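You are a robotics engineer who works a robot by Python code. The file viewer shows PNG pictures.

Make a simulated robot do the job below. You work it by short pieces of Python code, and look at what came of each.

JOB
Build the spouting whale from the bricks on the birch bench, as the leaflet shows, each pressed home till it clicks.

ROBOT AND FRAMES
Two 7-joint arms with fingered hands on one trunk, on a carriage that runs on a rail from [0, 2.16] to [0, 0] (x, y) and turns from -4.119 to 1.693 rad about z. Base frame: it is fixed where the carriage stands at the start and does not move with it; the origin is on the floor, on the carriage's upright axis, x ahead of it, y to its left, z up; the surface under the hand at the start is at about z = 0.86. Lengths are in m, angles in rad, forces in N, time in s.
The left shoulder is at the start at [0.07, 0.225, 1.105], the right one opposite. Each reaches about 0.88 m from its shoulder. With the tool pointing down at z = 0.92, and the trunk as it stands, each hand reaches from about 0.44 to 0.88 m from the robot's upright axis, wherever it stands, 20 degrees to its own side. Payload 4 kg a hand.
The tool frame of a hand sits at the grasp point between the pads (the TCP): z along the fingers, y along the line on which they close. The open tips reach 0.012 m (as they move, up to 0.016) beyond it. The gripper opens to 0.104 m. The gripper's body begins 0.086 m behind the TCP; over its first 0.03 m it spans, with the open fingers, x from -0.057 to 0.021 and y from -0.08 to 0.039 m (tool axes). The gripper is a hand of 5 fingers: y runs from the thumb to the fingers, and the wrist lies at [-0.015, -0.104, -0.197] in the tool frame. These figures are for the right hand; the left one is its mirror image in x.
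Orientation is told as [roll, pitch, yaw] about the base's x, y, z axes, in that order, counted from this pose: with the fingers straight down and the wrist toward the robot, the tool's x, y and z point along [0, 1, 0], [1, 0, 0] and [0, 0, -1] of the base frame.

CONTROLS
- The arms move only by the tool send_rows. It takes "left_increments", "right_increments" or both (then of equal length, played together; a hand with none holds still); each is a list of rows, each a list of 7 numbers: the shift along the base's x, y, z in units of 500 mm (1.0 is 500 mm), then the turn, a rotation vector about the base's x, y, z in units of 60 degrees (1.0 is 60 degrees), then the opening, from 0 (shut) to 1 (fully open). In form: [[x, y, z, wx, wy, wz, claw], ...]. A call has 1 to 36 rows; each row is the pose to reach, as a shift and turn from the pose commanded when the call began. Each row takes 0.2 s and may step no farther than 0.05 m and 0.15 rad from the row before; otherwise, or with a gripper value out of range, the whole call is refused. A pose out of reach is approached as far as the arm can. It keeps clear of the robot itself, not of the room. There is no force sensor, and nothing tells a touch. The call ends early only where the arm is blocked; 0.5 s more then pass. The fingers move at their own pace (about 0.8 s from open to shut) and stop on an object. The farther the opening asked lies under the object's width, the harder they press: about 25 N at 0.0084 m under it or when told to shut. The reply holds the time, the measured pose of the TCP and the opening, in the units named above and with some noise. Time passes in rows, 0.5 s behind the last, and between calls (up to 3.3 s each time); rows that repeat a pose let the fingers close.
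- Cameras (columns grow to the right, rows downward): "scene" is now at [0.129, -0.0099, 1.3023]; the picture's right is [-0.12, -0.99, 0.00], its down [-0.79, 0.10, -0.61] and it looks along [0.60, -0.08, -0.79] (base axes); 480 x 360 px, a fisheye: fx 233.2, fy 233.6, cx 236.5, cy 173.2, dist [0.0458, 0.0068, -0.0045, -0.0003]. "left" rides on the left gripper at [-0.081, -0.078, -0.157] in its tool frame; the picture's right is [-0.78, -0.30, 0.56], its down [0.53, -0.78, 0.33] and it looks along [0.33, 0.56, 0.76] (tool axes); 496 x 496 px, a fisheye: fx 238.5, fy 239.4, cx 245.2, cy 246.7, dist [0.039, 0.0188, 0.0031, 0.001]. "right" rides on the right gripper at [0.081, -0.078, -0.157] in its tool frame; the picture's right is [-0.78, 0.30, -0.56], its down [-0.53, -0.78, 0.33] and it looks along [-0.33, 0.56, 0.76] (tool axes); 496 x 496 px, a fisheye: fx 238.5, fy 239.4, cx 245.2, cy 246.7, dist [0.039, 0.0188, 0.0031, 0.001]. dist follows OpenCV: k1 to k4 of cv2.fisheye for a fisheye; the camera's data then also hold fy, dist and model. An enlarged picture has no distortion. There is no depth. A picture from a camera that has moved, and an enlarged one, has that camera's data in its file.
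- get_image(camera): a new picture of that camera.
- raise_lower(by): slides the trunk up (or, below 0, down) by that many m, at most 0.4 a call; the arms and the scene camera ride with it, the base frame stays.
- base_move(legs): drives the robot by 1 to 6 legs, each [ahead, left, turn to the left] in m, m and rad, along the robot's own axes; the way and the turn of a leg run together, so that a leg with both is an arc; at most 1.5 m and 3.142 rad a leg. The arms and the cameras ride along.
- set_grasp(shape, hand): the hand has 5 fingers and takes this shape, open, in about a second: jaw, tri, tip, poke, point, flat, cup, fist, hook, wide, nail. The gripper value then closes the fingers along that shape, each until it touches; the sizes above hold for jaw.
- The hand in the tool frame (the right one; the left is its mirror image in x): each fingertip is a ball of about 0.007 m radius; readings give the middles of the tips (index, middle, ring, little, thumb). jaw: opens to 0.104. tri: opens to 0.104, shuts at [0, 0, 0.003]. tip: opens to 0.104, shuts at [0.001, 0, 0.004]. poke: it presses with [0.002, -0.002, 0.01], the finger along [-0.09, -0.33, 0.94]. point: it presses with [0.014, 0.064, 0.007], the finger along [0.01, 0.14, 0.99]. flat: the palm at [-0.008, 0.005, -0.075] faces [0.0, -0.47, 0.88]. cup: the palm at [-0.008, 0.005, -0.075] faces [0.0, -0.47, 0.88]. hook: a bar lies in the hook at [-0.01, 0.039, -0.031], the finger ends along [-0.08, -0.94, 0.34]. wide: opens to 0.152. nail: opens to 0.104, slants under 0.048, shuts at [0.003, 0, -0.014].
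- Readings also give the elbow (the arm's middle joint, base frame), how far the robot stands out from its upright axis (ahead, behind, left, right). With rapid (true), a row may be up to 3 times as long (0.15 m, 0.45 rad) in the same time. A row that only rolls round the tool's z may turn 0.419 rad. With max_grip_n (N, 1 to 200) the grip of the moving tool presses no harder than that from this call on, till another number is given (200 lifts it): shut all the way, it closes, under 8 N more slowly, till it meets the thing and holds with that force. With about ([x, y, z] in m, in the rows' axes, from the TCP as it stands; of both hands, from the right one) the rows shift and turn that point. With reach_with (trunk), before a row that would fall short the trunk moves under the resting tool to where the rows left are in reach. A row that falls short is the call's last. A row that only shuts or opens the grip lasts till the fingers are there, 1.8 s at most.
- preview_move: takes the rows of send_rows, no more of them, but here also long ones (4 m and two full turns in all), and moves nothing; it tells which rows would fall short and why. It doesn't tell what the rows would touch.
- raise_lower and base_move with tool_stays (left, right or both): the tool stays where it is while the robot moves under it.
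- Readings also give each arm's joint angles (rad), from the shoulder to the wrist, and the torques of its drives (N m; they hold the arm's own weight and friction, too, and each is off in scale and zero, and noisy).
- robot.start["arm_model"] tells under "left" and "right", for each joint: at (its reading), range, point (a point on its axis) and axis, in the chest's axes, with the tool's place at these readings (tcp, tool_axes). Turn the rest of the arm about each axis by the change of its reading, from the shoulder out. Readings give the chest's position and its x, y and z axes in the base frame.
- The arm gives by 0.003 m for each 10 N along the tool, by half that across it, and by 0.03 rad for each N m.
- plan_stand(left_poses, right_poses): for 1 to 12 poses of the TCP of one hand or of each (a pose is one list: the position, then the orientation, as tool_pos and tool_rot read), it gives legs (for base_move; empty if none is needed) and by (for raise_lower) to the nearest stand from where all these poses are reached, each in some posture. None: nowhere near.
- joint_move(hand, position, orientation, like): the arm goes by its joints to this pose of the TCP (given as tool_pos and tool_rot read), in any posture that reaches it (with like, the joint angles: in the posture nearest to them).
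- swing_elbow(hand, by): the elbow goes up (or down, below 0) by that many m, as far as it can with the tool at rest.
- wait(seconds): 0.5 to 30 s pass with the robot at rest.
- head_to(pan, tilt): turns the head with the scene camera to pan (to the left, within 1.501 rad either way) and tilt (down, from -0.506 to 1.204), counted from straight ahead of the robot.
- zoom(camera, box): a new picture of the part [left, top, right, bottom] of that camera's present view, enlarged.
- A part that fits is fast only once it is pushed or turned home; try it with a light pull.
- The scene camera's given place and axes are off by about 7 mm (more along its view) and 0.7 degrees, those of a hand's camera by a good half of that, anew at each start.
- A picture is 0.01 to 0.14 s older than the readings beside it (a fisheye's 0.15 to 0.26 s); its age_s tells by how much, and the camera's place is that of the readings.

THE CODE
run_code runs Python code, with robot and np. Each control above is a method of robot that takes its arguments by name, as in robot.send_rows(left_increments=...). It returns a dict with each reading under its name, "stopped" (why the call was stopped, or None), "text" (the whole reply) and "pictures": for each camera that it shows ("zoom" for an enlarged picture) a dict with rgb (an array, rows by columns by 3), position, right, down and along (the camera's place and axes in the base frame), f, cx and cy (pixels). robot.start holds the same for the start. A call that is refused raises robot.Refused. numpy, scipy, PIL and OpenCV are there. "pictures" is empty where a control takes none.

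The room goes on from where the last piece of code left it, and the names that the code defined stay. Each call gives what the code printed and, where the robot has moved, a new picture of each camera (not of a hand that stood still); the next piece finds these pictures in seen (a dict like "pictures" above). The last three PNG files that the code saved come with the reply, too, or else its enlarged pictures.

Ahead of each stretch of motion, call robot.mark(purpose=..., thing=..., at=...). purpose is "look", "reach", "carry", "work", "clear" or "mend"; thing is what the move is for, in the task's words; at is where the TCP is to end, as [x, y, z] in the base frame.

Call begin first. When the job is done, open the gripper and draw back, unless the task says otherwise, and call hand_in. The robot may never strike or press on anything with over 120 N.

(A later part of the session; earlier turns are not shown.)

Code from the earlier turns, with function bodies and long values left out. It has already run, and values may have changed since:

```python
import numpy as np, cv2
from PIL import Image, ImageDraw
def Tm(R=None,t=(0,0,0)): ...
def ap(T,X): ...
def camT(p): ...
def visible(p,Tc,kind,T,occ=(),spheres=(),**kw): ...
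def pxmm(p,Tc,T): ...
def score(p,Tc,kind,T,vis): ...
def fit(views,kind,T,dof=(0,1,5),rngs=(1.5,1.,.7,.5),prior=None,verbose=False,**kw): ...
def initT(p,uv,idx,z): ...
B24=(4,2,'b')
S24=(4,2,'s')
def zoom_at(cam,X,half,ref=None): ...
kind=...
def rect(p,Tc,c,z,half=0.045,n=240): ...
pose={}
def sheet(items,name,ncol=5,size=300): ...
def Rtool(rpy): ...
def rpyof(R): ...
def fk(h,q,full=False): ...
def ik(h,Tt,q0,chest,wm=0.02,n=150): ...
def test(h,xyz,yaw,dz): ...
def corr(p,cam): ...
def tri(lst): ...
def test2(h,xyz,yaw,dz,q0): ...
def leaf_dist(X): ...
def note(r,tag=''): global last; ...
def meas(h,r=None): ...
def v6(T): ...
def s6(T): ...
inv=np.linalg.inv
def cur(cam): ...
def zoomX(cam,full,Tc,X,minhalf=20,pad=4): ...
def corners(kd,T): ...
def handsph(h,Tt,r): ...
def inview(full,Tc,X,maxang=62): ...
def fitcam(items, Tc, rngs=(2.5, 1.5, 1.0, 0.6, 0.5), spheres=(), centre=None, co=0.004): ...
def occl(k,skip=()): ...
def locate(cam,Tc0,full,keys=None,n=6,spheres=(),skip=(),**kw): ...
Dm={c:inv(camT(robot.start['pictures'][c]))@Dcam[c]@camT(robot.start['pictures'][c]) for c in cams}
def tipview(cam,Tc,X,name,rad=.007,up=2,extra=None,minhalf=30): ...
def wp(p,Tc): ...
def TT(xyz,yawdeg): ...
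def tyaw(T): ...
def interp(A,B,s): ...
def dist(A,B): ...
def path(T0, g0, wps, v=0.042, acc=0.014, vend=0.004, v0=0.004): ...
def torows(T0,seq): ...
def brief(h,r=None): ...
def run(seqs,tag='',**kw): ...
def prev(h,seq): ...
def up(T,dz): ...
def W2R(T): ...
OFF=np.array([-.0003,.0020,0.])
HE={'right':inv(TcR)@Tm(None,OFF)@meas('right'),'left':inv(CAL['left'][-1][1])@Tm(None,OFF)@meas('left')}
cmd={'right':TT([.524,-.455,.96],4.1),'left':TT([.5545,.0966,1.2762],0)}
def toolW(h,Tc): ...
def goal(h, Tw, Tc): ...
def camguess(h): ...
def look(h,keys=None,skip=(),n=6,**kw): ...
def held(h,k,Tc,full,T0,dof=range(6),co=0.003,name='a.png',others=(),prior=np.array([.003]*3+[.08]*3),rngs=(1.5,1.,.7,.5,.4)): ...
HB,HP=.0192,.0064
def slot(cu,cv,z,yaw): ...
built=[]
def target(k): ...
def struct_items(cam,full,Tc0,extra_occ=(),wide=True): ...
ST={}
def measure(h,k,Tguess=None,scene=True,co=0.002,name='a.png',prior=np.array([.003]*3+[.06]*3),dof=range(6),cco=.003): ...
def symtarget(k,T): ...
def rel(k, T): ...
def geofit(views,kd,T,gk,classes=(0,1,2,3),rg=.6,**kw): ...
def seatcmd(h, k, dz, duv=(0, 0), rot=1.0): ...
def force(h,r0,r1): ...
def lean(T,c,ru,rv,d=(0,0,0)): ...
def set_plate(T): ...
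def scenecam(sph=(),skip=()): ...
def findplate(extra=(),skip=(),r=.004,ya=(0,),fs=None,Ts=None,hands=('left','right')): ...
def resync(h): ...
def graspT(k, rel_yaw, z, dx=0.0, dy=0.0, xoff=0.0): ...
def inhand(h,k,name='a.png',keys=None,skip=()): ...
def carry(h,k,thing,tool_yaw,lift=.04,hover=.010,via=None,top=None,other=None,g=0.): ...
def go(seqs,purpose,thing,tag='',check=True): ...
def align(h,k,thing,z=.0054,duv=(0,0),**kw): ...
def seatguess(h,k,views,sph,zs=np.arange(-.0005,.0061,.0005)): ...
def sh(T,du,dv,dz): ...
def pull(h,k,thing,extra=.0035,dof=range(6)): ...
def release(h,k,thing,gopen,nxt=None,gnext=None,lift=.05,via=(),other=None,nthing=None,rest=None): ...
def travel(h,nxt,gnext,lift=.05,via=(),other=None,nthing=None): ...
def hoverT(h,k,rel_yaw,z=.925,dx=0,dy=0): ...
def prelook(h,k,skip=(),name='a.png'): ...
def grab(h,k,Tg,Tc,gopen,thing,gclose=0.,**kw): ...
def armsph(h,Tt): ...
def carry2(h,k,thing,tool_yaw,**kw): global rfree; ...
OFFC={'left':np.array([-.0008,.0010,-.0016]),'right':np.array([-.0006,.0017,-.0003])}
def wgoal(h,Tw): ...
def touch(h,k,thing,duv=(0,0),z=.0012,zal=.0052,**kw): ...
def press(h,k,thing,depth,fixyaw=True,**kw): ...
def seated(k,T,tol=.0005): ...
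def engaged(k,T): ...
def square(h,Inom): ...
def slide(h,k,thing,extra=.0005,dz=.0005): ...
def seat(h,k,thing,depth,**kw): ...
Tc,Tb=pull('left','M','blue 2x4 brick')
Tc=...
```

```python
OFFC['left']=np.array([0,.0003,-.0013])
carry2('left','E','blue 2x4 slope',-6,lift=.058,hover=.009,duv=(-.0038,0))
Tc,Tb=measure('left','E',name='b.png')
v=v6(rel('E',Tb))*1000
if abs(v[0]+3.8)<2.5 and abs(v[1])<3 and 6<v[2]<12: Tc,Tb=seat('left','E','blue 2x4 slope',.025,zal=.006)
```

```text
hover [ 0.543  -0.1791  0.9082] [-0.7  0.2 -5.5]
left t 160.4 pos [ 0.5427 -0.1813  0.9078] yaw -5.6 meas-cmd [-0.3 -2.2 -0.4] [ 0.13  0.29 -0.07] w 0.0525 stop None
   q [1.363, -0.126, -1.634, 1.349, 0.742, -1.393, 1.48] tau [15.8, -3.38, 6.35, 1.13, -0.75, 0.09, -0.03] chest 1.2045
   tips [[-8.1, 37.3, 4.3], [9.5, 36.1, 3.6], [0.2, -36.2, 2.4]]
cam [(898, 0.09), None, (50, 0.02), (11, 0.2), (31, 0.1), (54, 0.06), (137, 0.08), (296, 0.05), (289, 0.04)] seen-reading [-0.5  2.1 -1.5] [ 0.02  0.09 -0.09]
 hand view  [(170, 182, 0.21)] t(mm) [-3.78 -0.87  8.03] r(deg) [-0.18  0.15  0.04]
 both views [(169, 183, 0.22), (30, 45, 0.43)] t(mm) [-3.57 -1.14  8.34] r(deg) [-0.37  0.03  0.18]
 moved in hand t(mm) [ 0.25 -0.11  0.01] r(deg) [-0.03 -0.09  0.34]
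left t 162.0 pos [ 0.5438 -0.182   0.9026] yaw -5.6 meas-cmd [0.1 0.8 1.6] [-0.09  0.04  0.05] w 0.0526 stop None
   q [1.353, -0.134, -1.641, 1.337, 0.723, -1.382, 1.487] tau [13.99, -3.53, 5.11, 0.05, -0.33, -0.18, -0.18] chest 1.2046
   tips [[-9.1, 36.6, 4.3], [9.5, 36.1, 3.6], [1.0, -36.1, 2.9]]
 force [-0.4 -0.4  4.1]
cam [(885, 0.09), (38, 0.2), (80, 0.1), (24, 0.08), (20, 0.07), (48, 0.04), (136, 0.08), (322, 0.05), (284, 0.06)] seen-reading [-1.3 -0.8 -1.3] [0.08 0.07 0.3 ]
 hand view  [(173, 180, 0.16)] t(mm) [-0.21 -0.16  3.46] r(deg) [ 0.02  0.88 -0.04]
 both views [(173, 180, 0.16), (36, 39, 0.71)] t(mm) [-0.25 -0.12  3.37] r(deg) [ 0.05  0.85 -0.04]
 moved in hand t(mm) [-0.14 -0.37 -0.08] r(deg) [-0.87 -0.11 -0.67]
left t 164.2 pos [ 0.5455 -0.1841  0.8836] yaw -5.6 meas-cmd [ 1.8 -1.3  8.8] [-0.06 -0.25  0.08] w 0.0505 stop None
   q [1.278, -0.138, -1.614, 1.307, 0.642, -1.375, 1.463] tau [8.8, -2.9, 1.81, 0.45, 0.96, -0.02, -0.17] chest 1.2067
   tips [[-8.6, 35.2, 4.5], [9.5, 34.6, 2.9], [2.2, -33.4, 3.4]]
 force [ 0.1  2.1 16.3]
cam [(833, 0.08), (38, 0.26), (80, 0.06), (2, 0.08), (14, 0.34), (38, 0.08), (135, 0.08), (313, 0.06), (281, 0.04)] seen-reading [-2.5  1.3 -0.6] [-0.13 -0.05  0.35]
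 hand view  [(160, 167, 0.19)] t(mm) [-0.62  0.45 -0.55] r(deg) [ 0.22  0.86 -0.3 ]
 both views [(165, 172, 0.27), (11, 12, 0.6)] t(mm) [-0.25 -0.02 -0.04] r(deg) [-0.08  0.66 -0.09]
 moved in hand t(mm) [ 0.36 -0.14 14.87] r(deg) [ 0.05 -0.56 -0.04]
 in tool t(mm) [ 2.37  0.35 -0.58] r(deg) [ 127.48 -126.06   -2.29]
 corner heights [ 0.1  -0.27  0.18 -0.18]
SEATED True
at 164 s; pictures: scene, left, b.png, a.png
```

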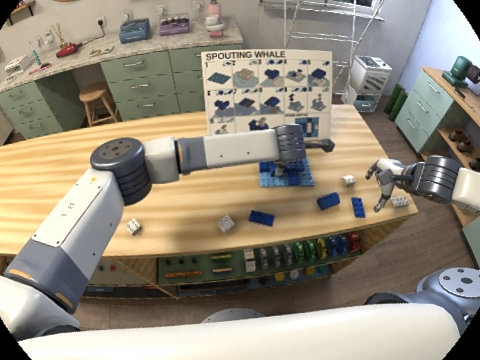

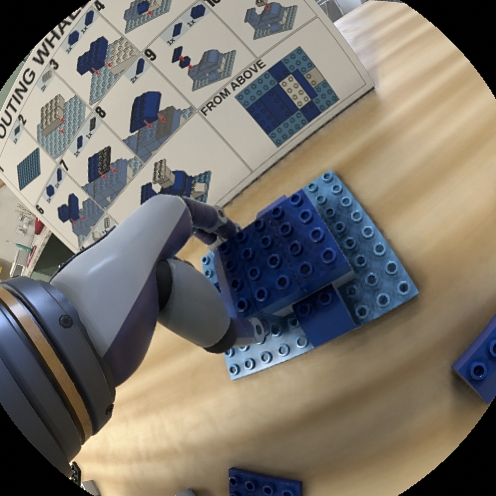

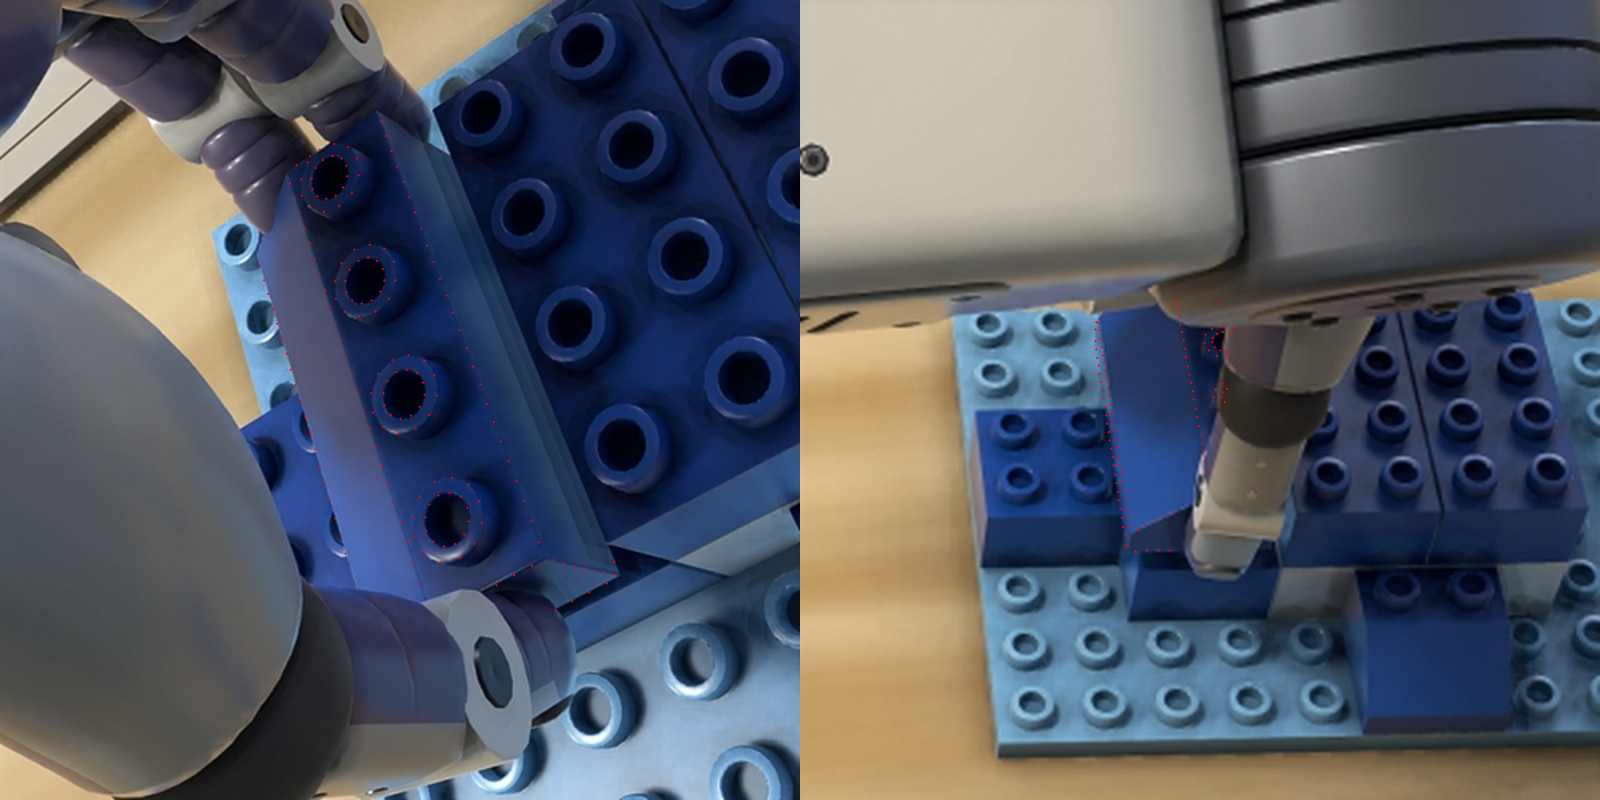

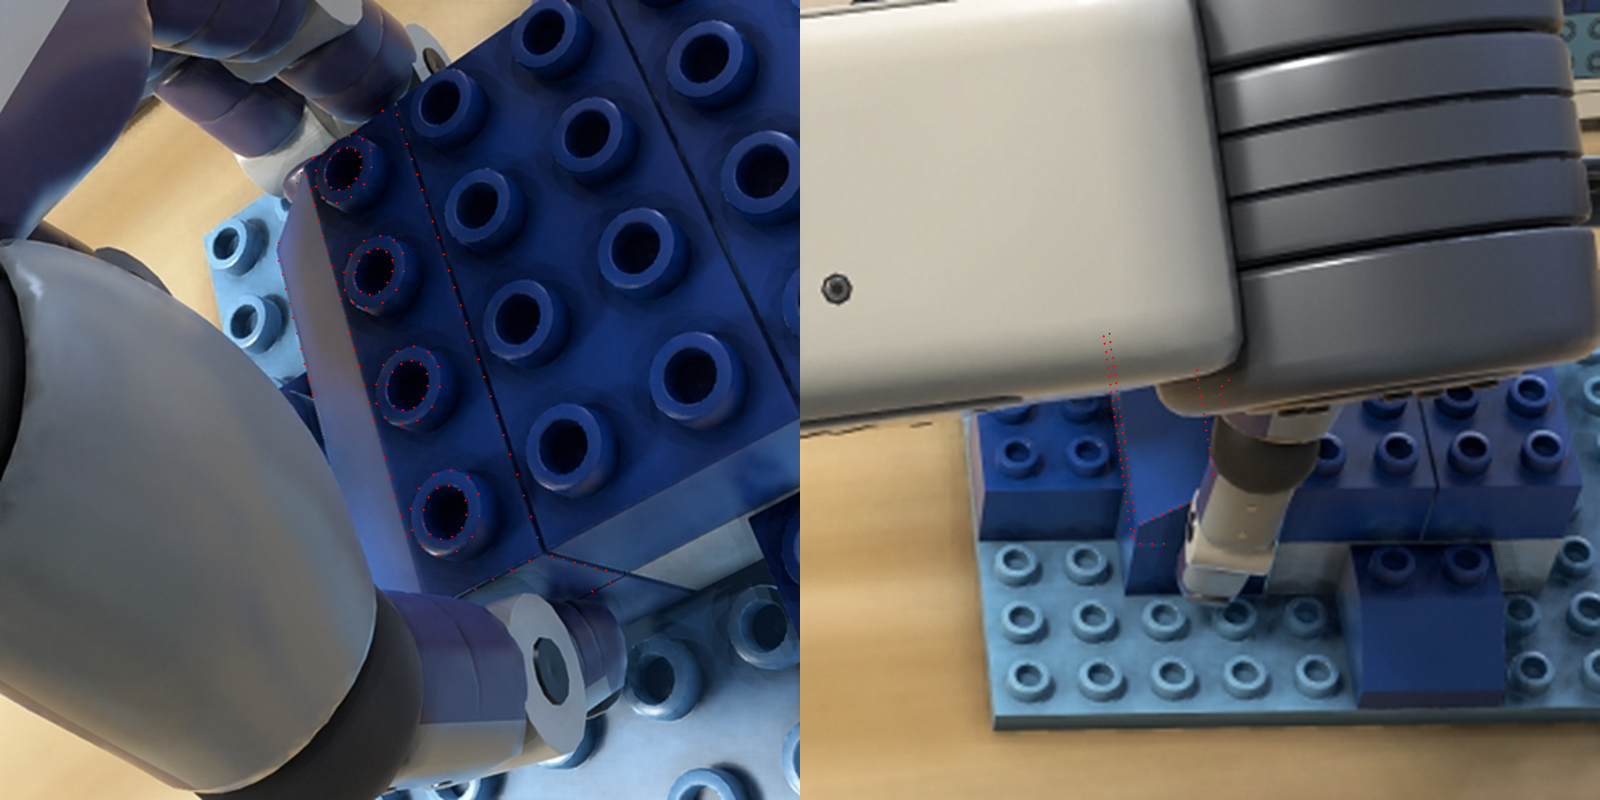

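```python
give=meas('left')[2,3]-cmd['left'][2,3]; c1=up(cmd['left'],give+.0005)
robot.mark(purpose='clear',thing='blue 2x4 slope',at=up(c1,.02)[:3,3].tolist())
r=run({'left':[(up(cmd['left'],give*.6),0),(c1,0),(c1,.74)]},'open E')
c2=up(c1,.0175)
r=run({'left':[(up(c1,.006),.74),(up(c1,.014),.74),(c2,.74)]},'rise E'); rfree=note(robot.wait(seconds=.5))
Tc,Tb=measure('left','E',Tguess=symtarget('E',Tb),co=.0005)
print(' in tool',s6(inv(toolW('left',Tc))@Tb)); seated('E',Tb)
sph=handsph('left',toolW('left',Tc),last); occ=[(kind[j],pose[j]) for j in built]
for cl,gk in (((0,1,2,3),[]),((0,3),[]),((0,1,2,3),['lip'])):
    T,g,m=geofit(ST['views'][:1],S24,Tb,gk,cl,spheres=sph,occ=occ); print(cl,g,m,s6(rel('E',T)))
p=ST['views'][0][0]
T,info,es=fit([(p,Tc)],B24,pose['M'],dof=range(6),spheres=sph,occ=[(kind[j],pose[j]) for j in built if j!='M']+[(S24,Tb)]); print('M',info,s6(rel('M',T)))
```

```text
left t 165.9 pos [ 0.5452 -0.1839  0.8831] yaw -5.6 meas-cmd [ 1.5 -1.1 -1. ] [-0.03  0.09  0.02] w 0.077 stop None
   q [1.278, -0.136, -1.611, 1.312, 0.648, -1.382, 1.459] tau [16.42, -4.96, 6.81, 0.93, -0.66, -0.04, -0.01] chest 1.2062
   tips [[-9.9, 45.8, 3.2], [9.2, 46.2, 4.2], [-0.5, -47.2, 3.0]]
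left t 166.9 pos [ 0.5447 -0.1836  0.9014] yaw -5.6 meas-cmd [ 1.  -0.8 -0.2] [0.09 0.08 0.02] w 0.0768 stop None
   q [1.3, -0.134, -1.587, 1.333, 0.665, -1.412, 1.447] tau [15.44, -4.05, 6.61, 1.46, -0.76, -0.11, -0.02] chest 1.2062
   tips [[-9.9, 45.8, 3.2], [9.2, 46.2, 4.2], [-0.5, -47.2, 3.0]]
cam [(907, 0.1), (38, 0.21), (79, 0.13), (36, 0.08), (24, 0.24), (48, 0.05), (133, 0.09), (321, 0.05), (290, 0.04)] seen-reading [-1.5  1.  -1.4] [0.11 0.07 0.4 ]
 hand view  [(185, 191, 0.22)] t(mm) [-0.53  0.19 -0.43] r(deg) [-0.05  0.84 -0.22]
 both views [(193, 199, 0.25), (37, 43, 0.74)] t(mm) [-0.37  0.   -0.19] r(deg) [-0.17  0.75 -0.12]
 moved in hand t(mm) [  0.01   0.33 -17.11] r(deg) [ 0.13  0.39 -0.02]
 in tool t(mm) [ 2.49  0.17 16.53] r(deg) [ 127.39 -125.9    -1.71]
 corner heights [-0.08 -0.49  0.11 -0.3 ]
(0, 1, 2, 3) {} 0.173 t(mm) [-0.5   0.15 -0.39] r(deg) [-0.08  0.82 -0.2 ]
(0, 3) {} 0.149 t(mm) [-0.45  0.07 -0.3 ] r(deg) [-0.24  0.69 -0.13]
(0, 1, 2, 3) {'lip': np.float64(6.31)} 0.179 t(mm) [-0.55  0.17 -0.4 ] r(deg) [-0.06  0.92 -0.2 ]
M [(274, 277, 0.15)] t(mm) [ 0.   -0.09 -0.08] r(deg) [-0.07  0.01 -0.04]
at 167 s; pictures: scene, left, a.png
```

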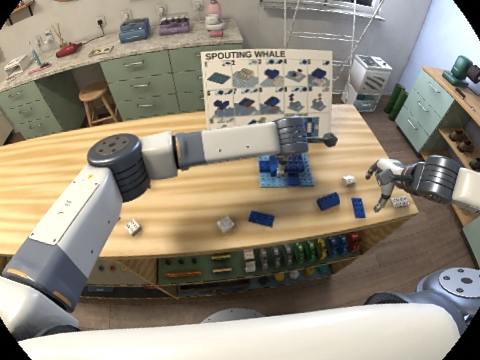

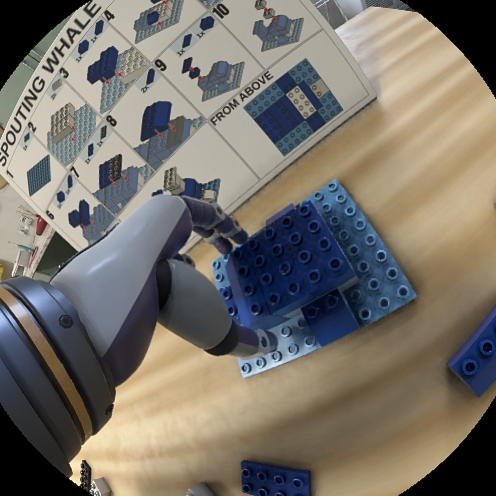

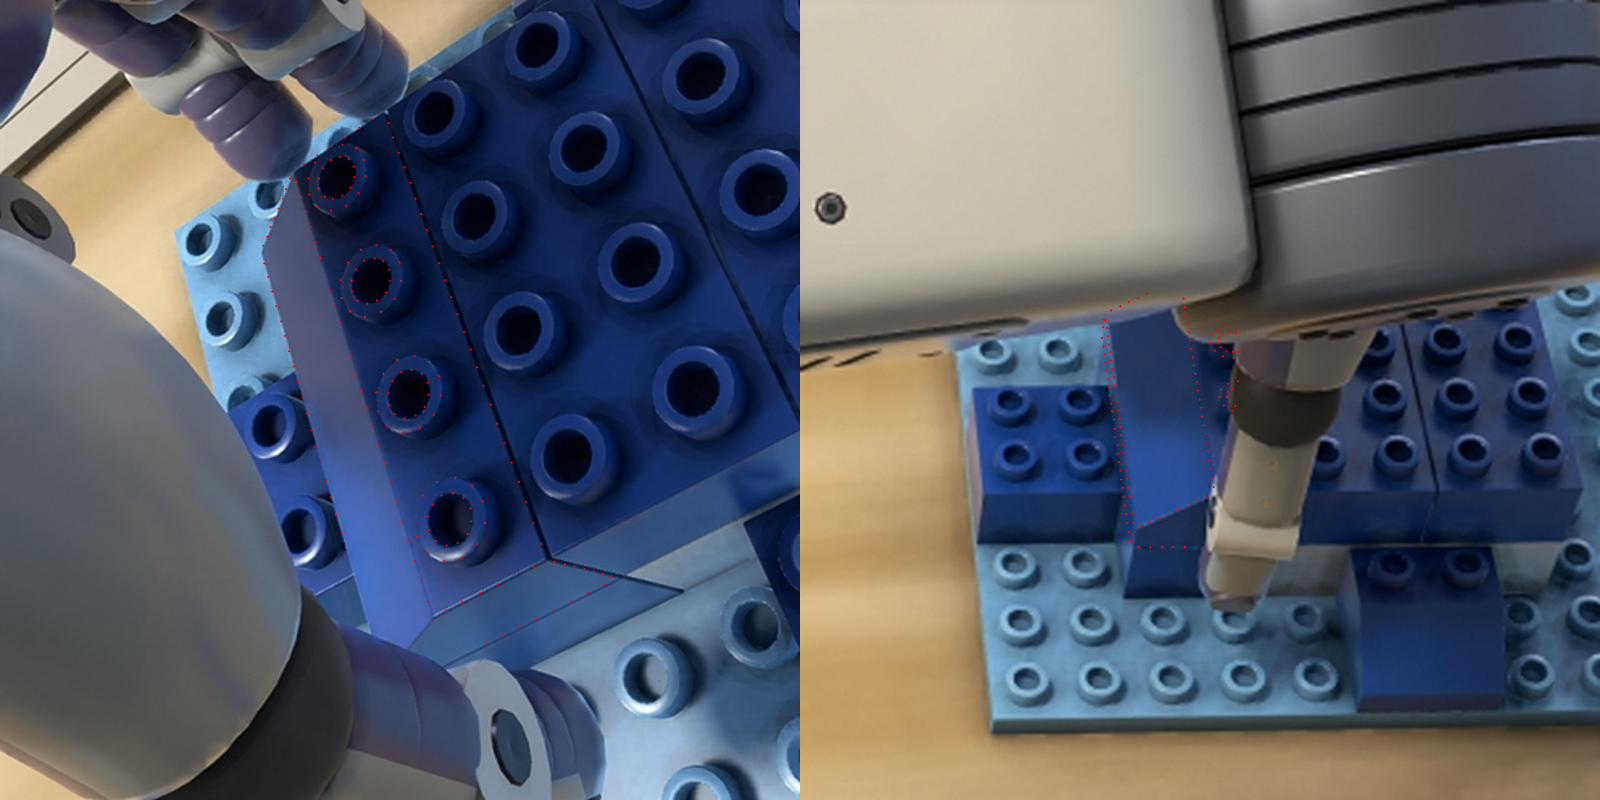

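```python
full=cur('left'); PLT=pose['PL']
def PP(u,v,z): return ap(pose['PL'],[((u-4.5)*.016,(v-3.5)*.016,HP+z)])[0]
p=zoomX('left',full,Tc,np.array([PP(1.5,1.5,HB),PP(5,1.5,HB),PP(3,1.5,2*HB),PP(3,1.5,0)]),pad=2,minhalf=20)
def gam(p,g=.6,size=1000): return Image.fromarray((255*(p['rgb']/255.)**g).astype(np.uint8)).resize((size,size),Image.LANCZOS)
gam(p).save('a.png')
fr=cur('right'); Tr_=camguess('right')
p=zoomX('right',fr,Tr_,np.array([PP(0,1.5,HB),PP(7,1.5,HB),PP(3,1.5,2*HB),PP(3,1.5,0)]),pad=2,minhalf=20); gam(p).save('b.png')
```

```text
at 167 s; pictures: a.png, b.png
```

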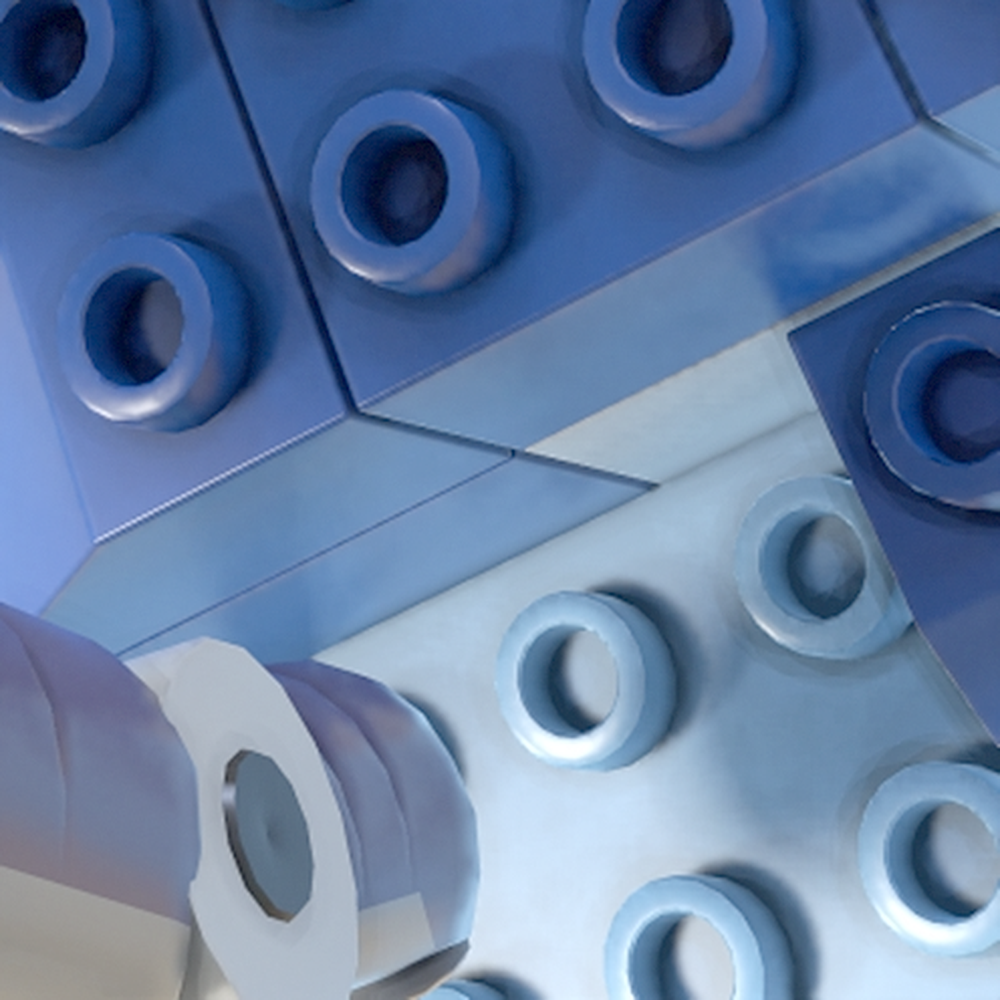

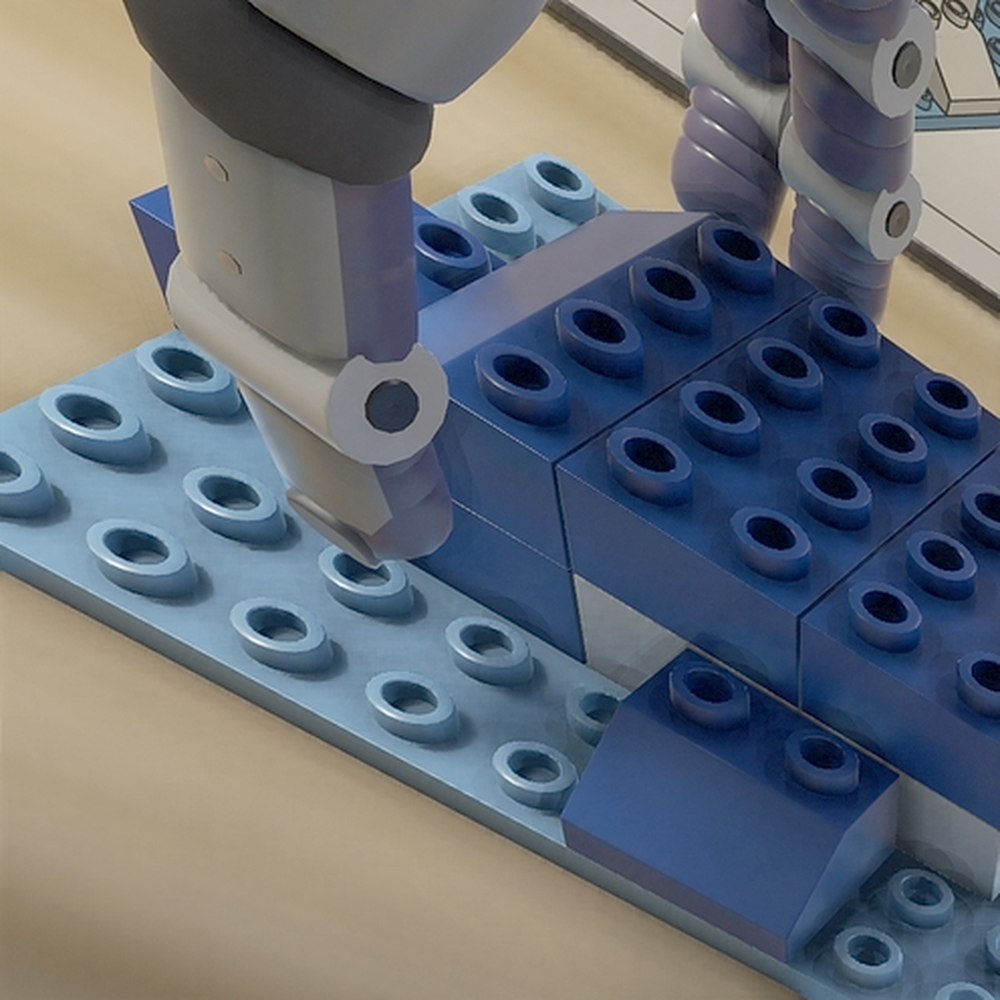

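```python
c3=sh(cmd['left'],-.003,0,-.0005)
robot.mark(purpose='work',thing='blue 2x4 slope',at=c3[:3,3].tolist())
r=run({'left':[(c3,.68),(c3,0)]},'regrip E'); ST['left','T0']=c3
Tc,Tb=press('left','E','blue 2x4 slope',.014,fixyaw=False); seated('E',Tb)
Tc,Tb=pull('left','E','blue 2x4 slope'); seated('E',Tb)
```

```text
left t 168.7 pos [ 0.5452 -0.1805  0.9002] yaw -5.6 meas-cmd [ 1.2 -0.7 -0.9] [0.09 0.08 0.02] w 0.059 stop None
   q [1.299, -0.124, -1.587, 1.342, 0.663, -1.41, 1.447] tau [15.96, -4.86, 7.26, 1.65, -0.93, 0.05, -0.08] chest 1.2062
   tips [[-9.0, 37.3, 4.3], [8.5, 36.7, 4.0], [0.3, -37.2, 2.7]]
left t 169.9 pos [ 0.5454 -0.1799  0.8978] yaw -5.6 meas-cmd [ 1.4 -0.1 10.7] [-0.35 -0.22  0.02] w 0.0533 stop None
   q [1.29, -0.126, -1.587, 1.33, 0.651, -1.398, 1.445] tau [7.33, -3.26, 0.47, 0.19, 1.36, -0.12, -0.28] chest 1.2077
   tips [[-9.3, 36.0, 4.1], [8.4, 35.7, 3.4], [1.2, -36.1, 3.8]]
 force [ 0.1  1.9 19.4]
cam [(891, 0.09), None, (51, 0.03), (42, 0.07), (20, 0.31), (48, 0.06), (138, 0.08), (292, 0.05), (288, 0.04)] seen-reading [-1.7 -0.  -0.6] [0.02 0.05 0.44]
 hand view  [(175, 180, 0.18)] t(mm) [-0.58  0.35 -0.61] r(deg) [ 0.14  0.84 -0.29]
 both views [(180, 185, 0.25), (25, 28, 0.65)] t(mm) [-0.32  0.01 -0.2 ] r(deg) [-0.11  0.7  -0.14]
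 moved in hand t(mm) [0.23 2.64 2.78] r(deg) [-0.32 -0.32 -0.07]
 in tool t(mm) [-0.21 -0.08 13.81] r(deg) [ 127.45 -125.82   -2.41]
 corner heights [-0.07 -0.45  0.05 -0.33]
left t 171.0 pos [ 0.5457 -0.18    0.9013] yaw -5.7 meas-cmd [ 1.7 -0.2 -1. ] [-0.03  0.09 -0.03] w 0.0527 stop None
   q [1.295, -0.124, -1.578, 1.344, 0.658, -1.417, 1.442] tau [16.53, -5.46, 7.63, 0.85, -0.74, -0.07, -0.11] chest 1.2072
   tips [[-9.3, 36.0, 3.6], [8.1, 35.6, 2.7], [-0.6, -36.7, 3.4]]
 rose 3.5 force [ 0.5 -0.4 -2.2]
cam [(895, 0.09), None, (50, 0.03), (43, 0.07), (20, 0.3), (48, 0.06), (136, 0.09), (294, 0.05), (290, 0.04)] seen-reading [-1.9  0.6 -2.7] [-0.54  0.16  0.47]
 hand view  [(176, 180, 0.17)] t(mm) [-0.58  0.37 -0.59] r(deg) [ 0.16  0.85 -0.31]
 both views [(180, 184, 0.24), (30, 33, 0.64)] t(mm) [-0.27 -0.09 -0.07] r(deg) [-0.23  0.67 -0.09]
 moved in hand t(mm) [ 0.04  0.5  -1.23] r(deg) [-0.26  0.28  0.09]
 corner heights [-0.01 -0.38  0.25 -0.12]
at 171 s; pictures: scene, left, a.png
```

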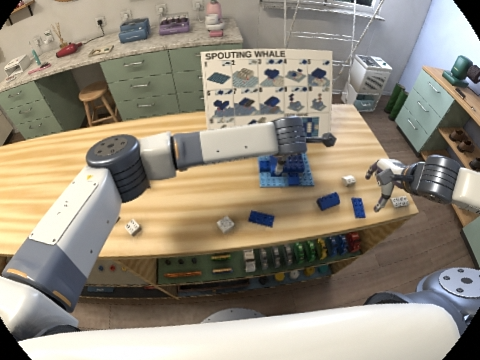

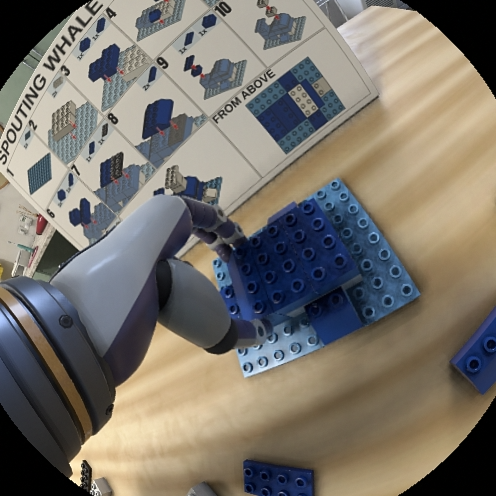

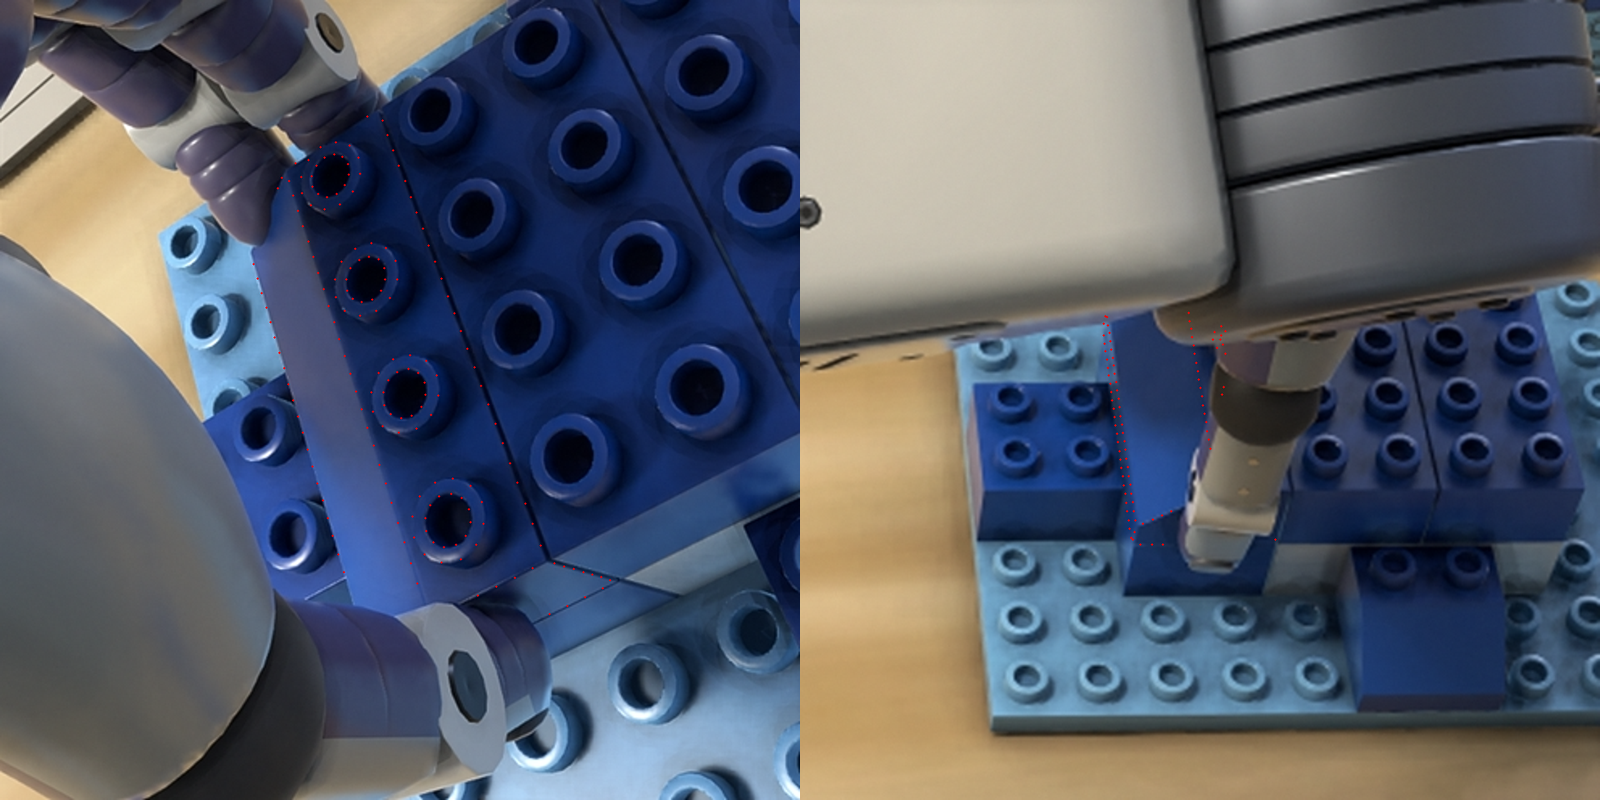

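```python
release('left','E','blue 2x4 slope',.76,hoverT('left','C',90),.5,lift=.05,nthing='blue 2x2 brick')
p,Ts=findplate(r=.005,ya=(-1,0,1))
for j in built:
    T,info,es=fit([(p,Ts)],kind[j],pose[j],dof=(2,3,4),rngs=(.8,.6,.5),occ=[(kind[i],pose[i]) for i in built if i!=j],prior=np.array([.003]*3+[.03]*3)); print(j,info,s6(rel(j,T)))
Image.fromarray(p['rgb']).resize((960,960),Image.LANCZOS).save('a.png')
Tc=prelook('left','C',name='b.png')
```

```text
left t 172.5 pos [ 0.5443 -0.1815  0.8986] yaw -5.7 meas-cmd [ 0.3 -1.7 -0.2] [-0.03  0.09 -0.03] w 0.0795 stop None
   q [1.29, -0.124, -1.58, 1.34, 0.654, -1.412, 1.443] tau [16.32, -4.66, 6.82, 1.69, -0.67, 0.07, -0.06] chest 1.2073
   tips [[-9.4, 46.7, 4.1], [9.9, 47.4, 4.3], [0.2, -48.0, 2.3]]
left t 175.8 pos [0.5375 0.212  0.9252] yaw 13.3 meas-cmd [ 2.4 -0.2 -1.1] [-0.15 -0.1  -0.07] w 0.0524 stop None
   q [1.258, 0.925, -1.478, 2.068, 0.691, -1.41, 1.443] tau [13.42, -0.73, 7.17, 0.92, -0.64, -0.14, 0.02] chest 1.2092
   tips [[-8.8, 33.3, 3.9], [9.1, 33.2, 4.4], [-0.6, -34.4, 3.7]]
plate moved t(mm) [-0.96 -0.12  0.  ] r(deg) [ 0.    0.   -0.49] [(1003, 1019, 0.18)] [ 0.5403 -0.2116  0.858 ] -96.26
Traceback (most recent call last):
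  File "code85", line 5, in <module>
    T,info,es=fit([(p,Ts)],kind[j],pose[j],dof=(2,3,4),rngs=(.8,.6,.5),occ=[(kind[i],pose[i]) for i in built if i!=j],prior=np.array([.003]*3+[.03]*3)); print(j,info,s6(rel(j,T)))
              ~~~^^^^^^^^^^^^^^^^^^^^^^^^^^^^^^^^^^^^^^^^^^^^^^^^^^^^^^^^^^^^^^^^^^^^^^^^^^^^^^^^^^^^^^^^^^^^^^^^^^^^^^^^^^^^^^^^^^^^^^^^^^^^^^^^^^^^^^
ValueError: need at least one array to concatenate
at 176 s; pictures: scene, left, 902_zoom.png, 903_zoom.png, 904_zoom.png
```

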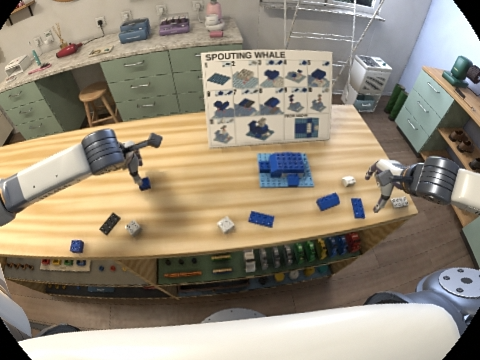

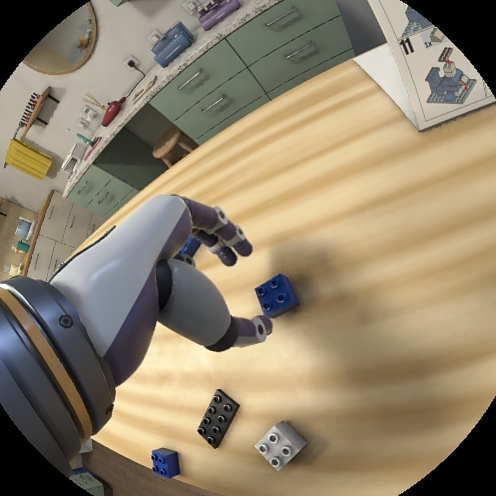

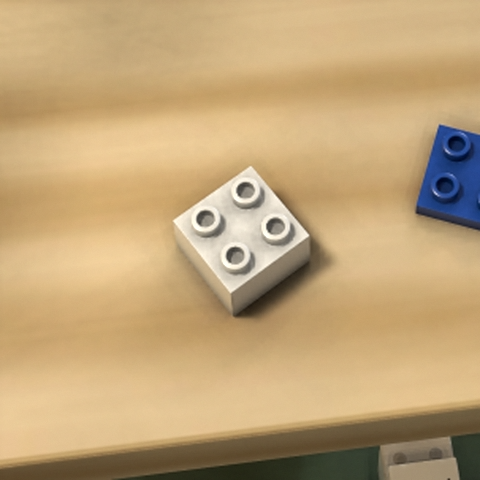

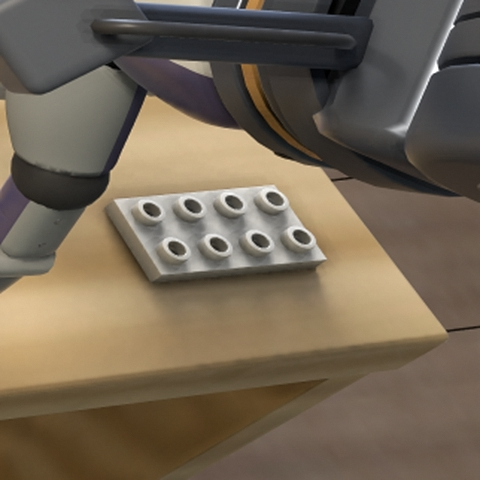

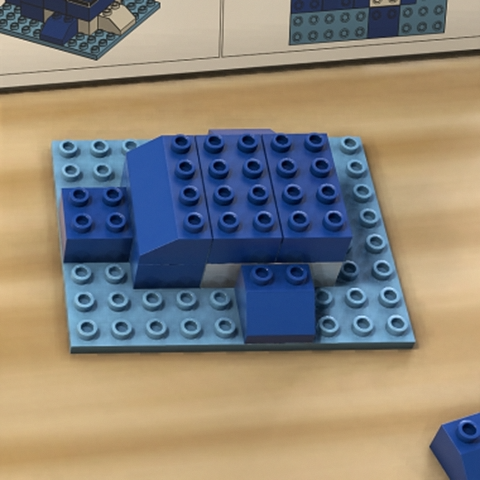

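```python
def audit(cams=('scene',),keys=None,name='c.png'):
    sph=sum([armsph(h,Tm(None,OFF)@meas(h)) for h in('left','right')],[]); V=[]
    for c in cams:
        full=cur(c); Tc0=camT(full)@Dm['scene'] if c=='scene' else camguess(c)
        s=sph if c=='scene' else handsph(c,Tc0@HE[c],last)+armsph('left' if c=='right' else 'right',Tm(None,OFF)@meas('left' if c=='right' else 'right'))
        its=struct_items(c,full,Tc0); Tq,info=fitcam(its,Tq if False else Tc0,spheres=s,co=.003,rngs=(1.5,1,.7,.5)); V.append((its[-1][0],Tq,s))
    for j in keys or built:
        occ=[(kind[i],pose[i]) for i in built if i!=j]
        vs=[(p,Tq) for p,Tq,s in V if len(visible(p,Tq,kind[j],pose[j],occ=occ,spheres=s)[0])>25]
        if not vs: continue
        T,info,es=fit(vs,kind[j],pose[j],dof=(2,3,4),rngs=(.8,.6,.5),occ=occ,prior=np.array([.003]*3+[.03]*3),spheres=V[0][2] if cams[0]=='scene' and len(cams)==1 else ()); v=v6(rel(j,T)); print(j,info,'dz %.2f tilt %.2f %.2f'%(v[2]*1000,*np.degrees(v[3:5])))
    if name: Image.fromarray(np.hstack([np.array(gam(p,.75,800)) for p,Tq,s in V])).save(name)
audit(('scene','right'))
Tc=prelook('left','C',name='b.png')
grab('left','C',graspT('C',90,.021,xoff=.0002),Tc,.48,'blue 2x2 brick')
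inhand('left','C',name='b.png')
if .019<last['left_gripper_width']<.034:
    carry2('left','C','blue 2x2 brick',-6,lift=.055,hover=.009,duv=(-.002,0))
    Tc,Tb=measure('left','C')
```

```text
P [(38, 38, 0.08)] dz -0.33 tilt -0.11 -0.23
B [(24, 25, 0.31), (50, 50, 0.16)] dz -0.03 tilt -0.77 -0.10
J [(180, 186, 0.24), (122, 133, 0.19)] dz -0.09 tilt -0.06 0.01
I [(44, 52, 0.23), (38, 38, 0.14)] dz 0.46 tilt 0.68 0.42
R [(132, 145, 0.34), (143, 144, 0.35)] dz -0.03 tilt -0.36 -0.17
D [(272, 288, 0.31), (308, 318, 0.17)] dz 0.09 tilt 0.13 0.16
M [(265, 289, 0.32), (279, 286, 0.18)] dz -0.00 tilt -0.02 0.04
E [(216, 245, 0.4), (210, 216, 0.24)] dz 0.13 tilt 0.06 0.24
cam {'C': (176, np.float64(0.04)), 'G': (187, np.float64(0.04)), 'F': (295, np.float64(0.07)), 'H': (168, np.float64(0.04))}
  seen-reading [-2.2  1.6 -0.9] [ 0.01  0.14 -0.05]  seen-cmd [ 0.2  1.3 -2. ]
 part C [(176, 181, 0.34)] t(mm) [-0.02  0.    0.  ] r(deg) [0.   0.   0.06]
left t 178.8 pos [0.5372 0.2105 0.8805] yaw 13.4 meas-cmd [ 2.2 -0.5 -0.5] [ 0.14  0.11 -0.2 ] w 0.0261 stop None
   q [1.206, 0.901, -1.543, 2.021, 0.602, -1.349, 1.489] tau [12.25, 0.94, 6.68, 1.91, -0.78, 0.01, 0.02] chest 1.2063
   tips [[-8.8, 17.7, 4.2], [8.8, 18.7, 3.6], [0.1, -23.0, 3.0]]
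cam {'G': (183, np.float64(0.05)), 'F': (271, np.float64(0.05)), 'H': (171, np.float64(0.05))}
  seen-reading [-1.6  1.9 -1. ] [ 0.07 -0.01 -0.1 ]  seen-cmd [ 0.6  1.4 -1.5]
held C [(141, 148, 0.22)] pos [0.5323 0.2125 0.8575] rpy [  0.1    0.   -78.43]
 in tool t(mm) [ 0.77 -3.19 21.95] r(deg) [ -2.73 179.63  -0.13]  moved t(mm) [-0.71 -2.73 -0.49] r(deg) [ 0.1   0.   -1.92]
hover [ 0.5507 -0.1474  0.9158] [ 0.4  0.1 -4.5]
left t 182.0 pos [ 0.5498 -0.1487  0.9147] yaw -4.3 meas-cmd [-0.9 -1.3 -1.1] [0.18 0.2  0.22] w 0.0215 stop None
   q [1.312, -0.047, -1.55, 1.428, 0.677, -1.473, 1.429] tau [15.95, -4.36, 7.15, 1.85, -0.86, 0.0, 0.0] chest 1.2055
   tips [[-8.8, 17.7, 4.2], [8.2, 18.2, 3.8], [-0.2, -22.1, 3.5]]
cam [(984, 0.09), None, (50, 0.03), (23, 0.2), (38, 0.2), (53, 0.08), (119, 0.12), (297, 0.06), (321, 0.05), (216, 0.13)] seen-reading [-1.1  1.6 -0.9] [ 0.07  0.12 -0.04]
 hand view  [(140, 146, 0.21)] t(mm) [-2.31 -0.49  9.31] r(deg) [-1.26  1.48 -0.04]
 both views [(141, 147, 0.25), (47, 51, 0.33)] t(mm) [-2.12 -0.74  9.66] r(deg) [-1.43  1.49  0.02]
 moved in hand t(mm) [-0.04  1.25  1.05] r(deg) [-1.09  1.39 -0.16]
at 183 s; pictures: scene, left, c.png, b.png, a.png
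```

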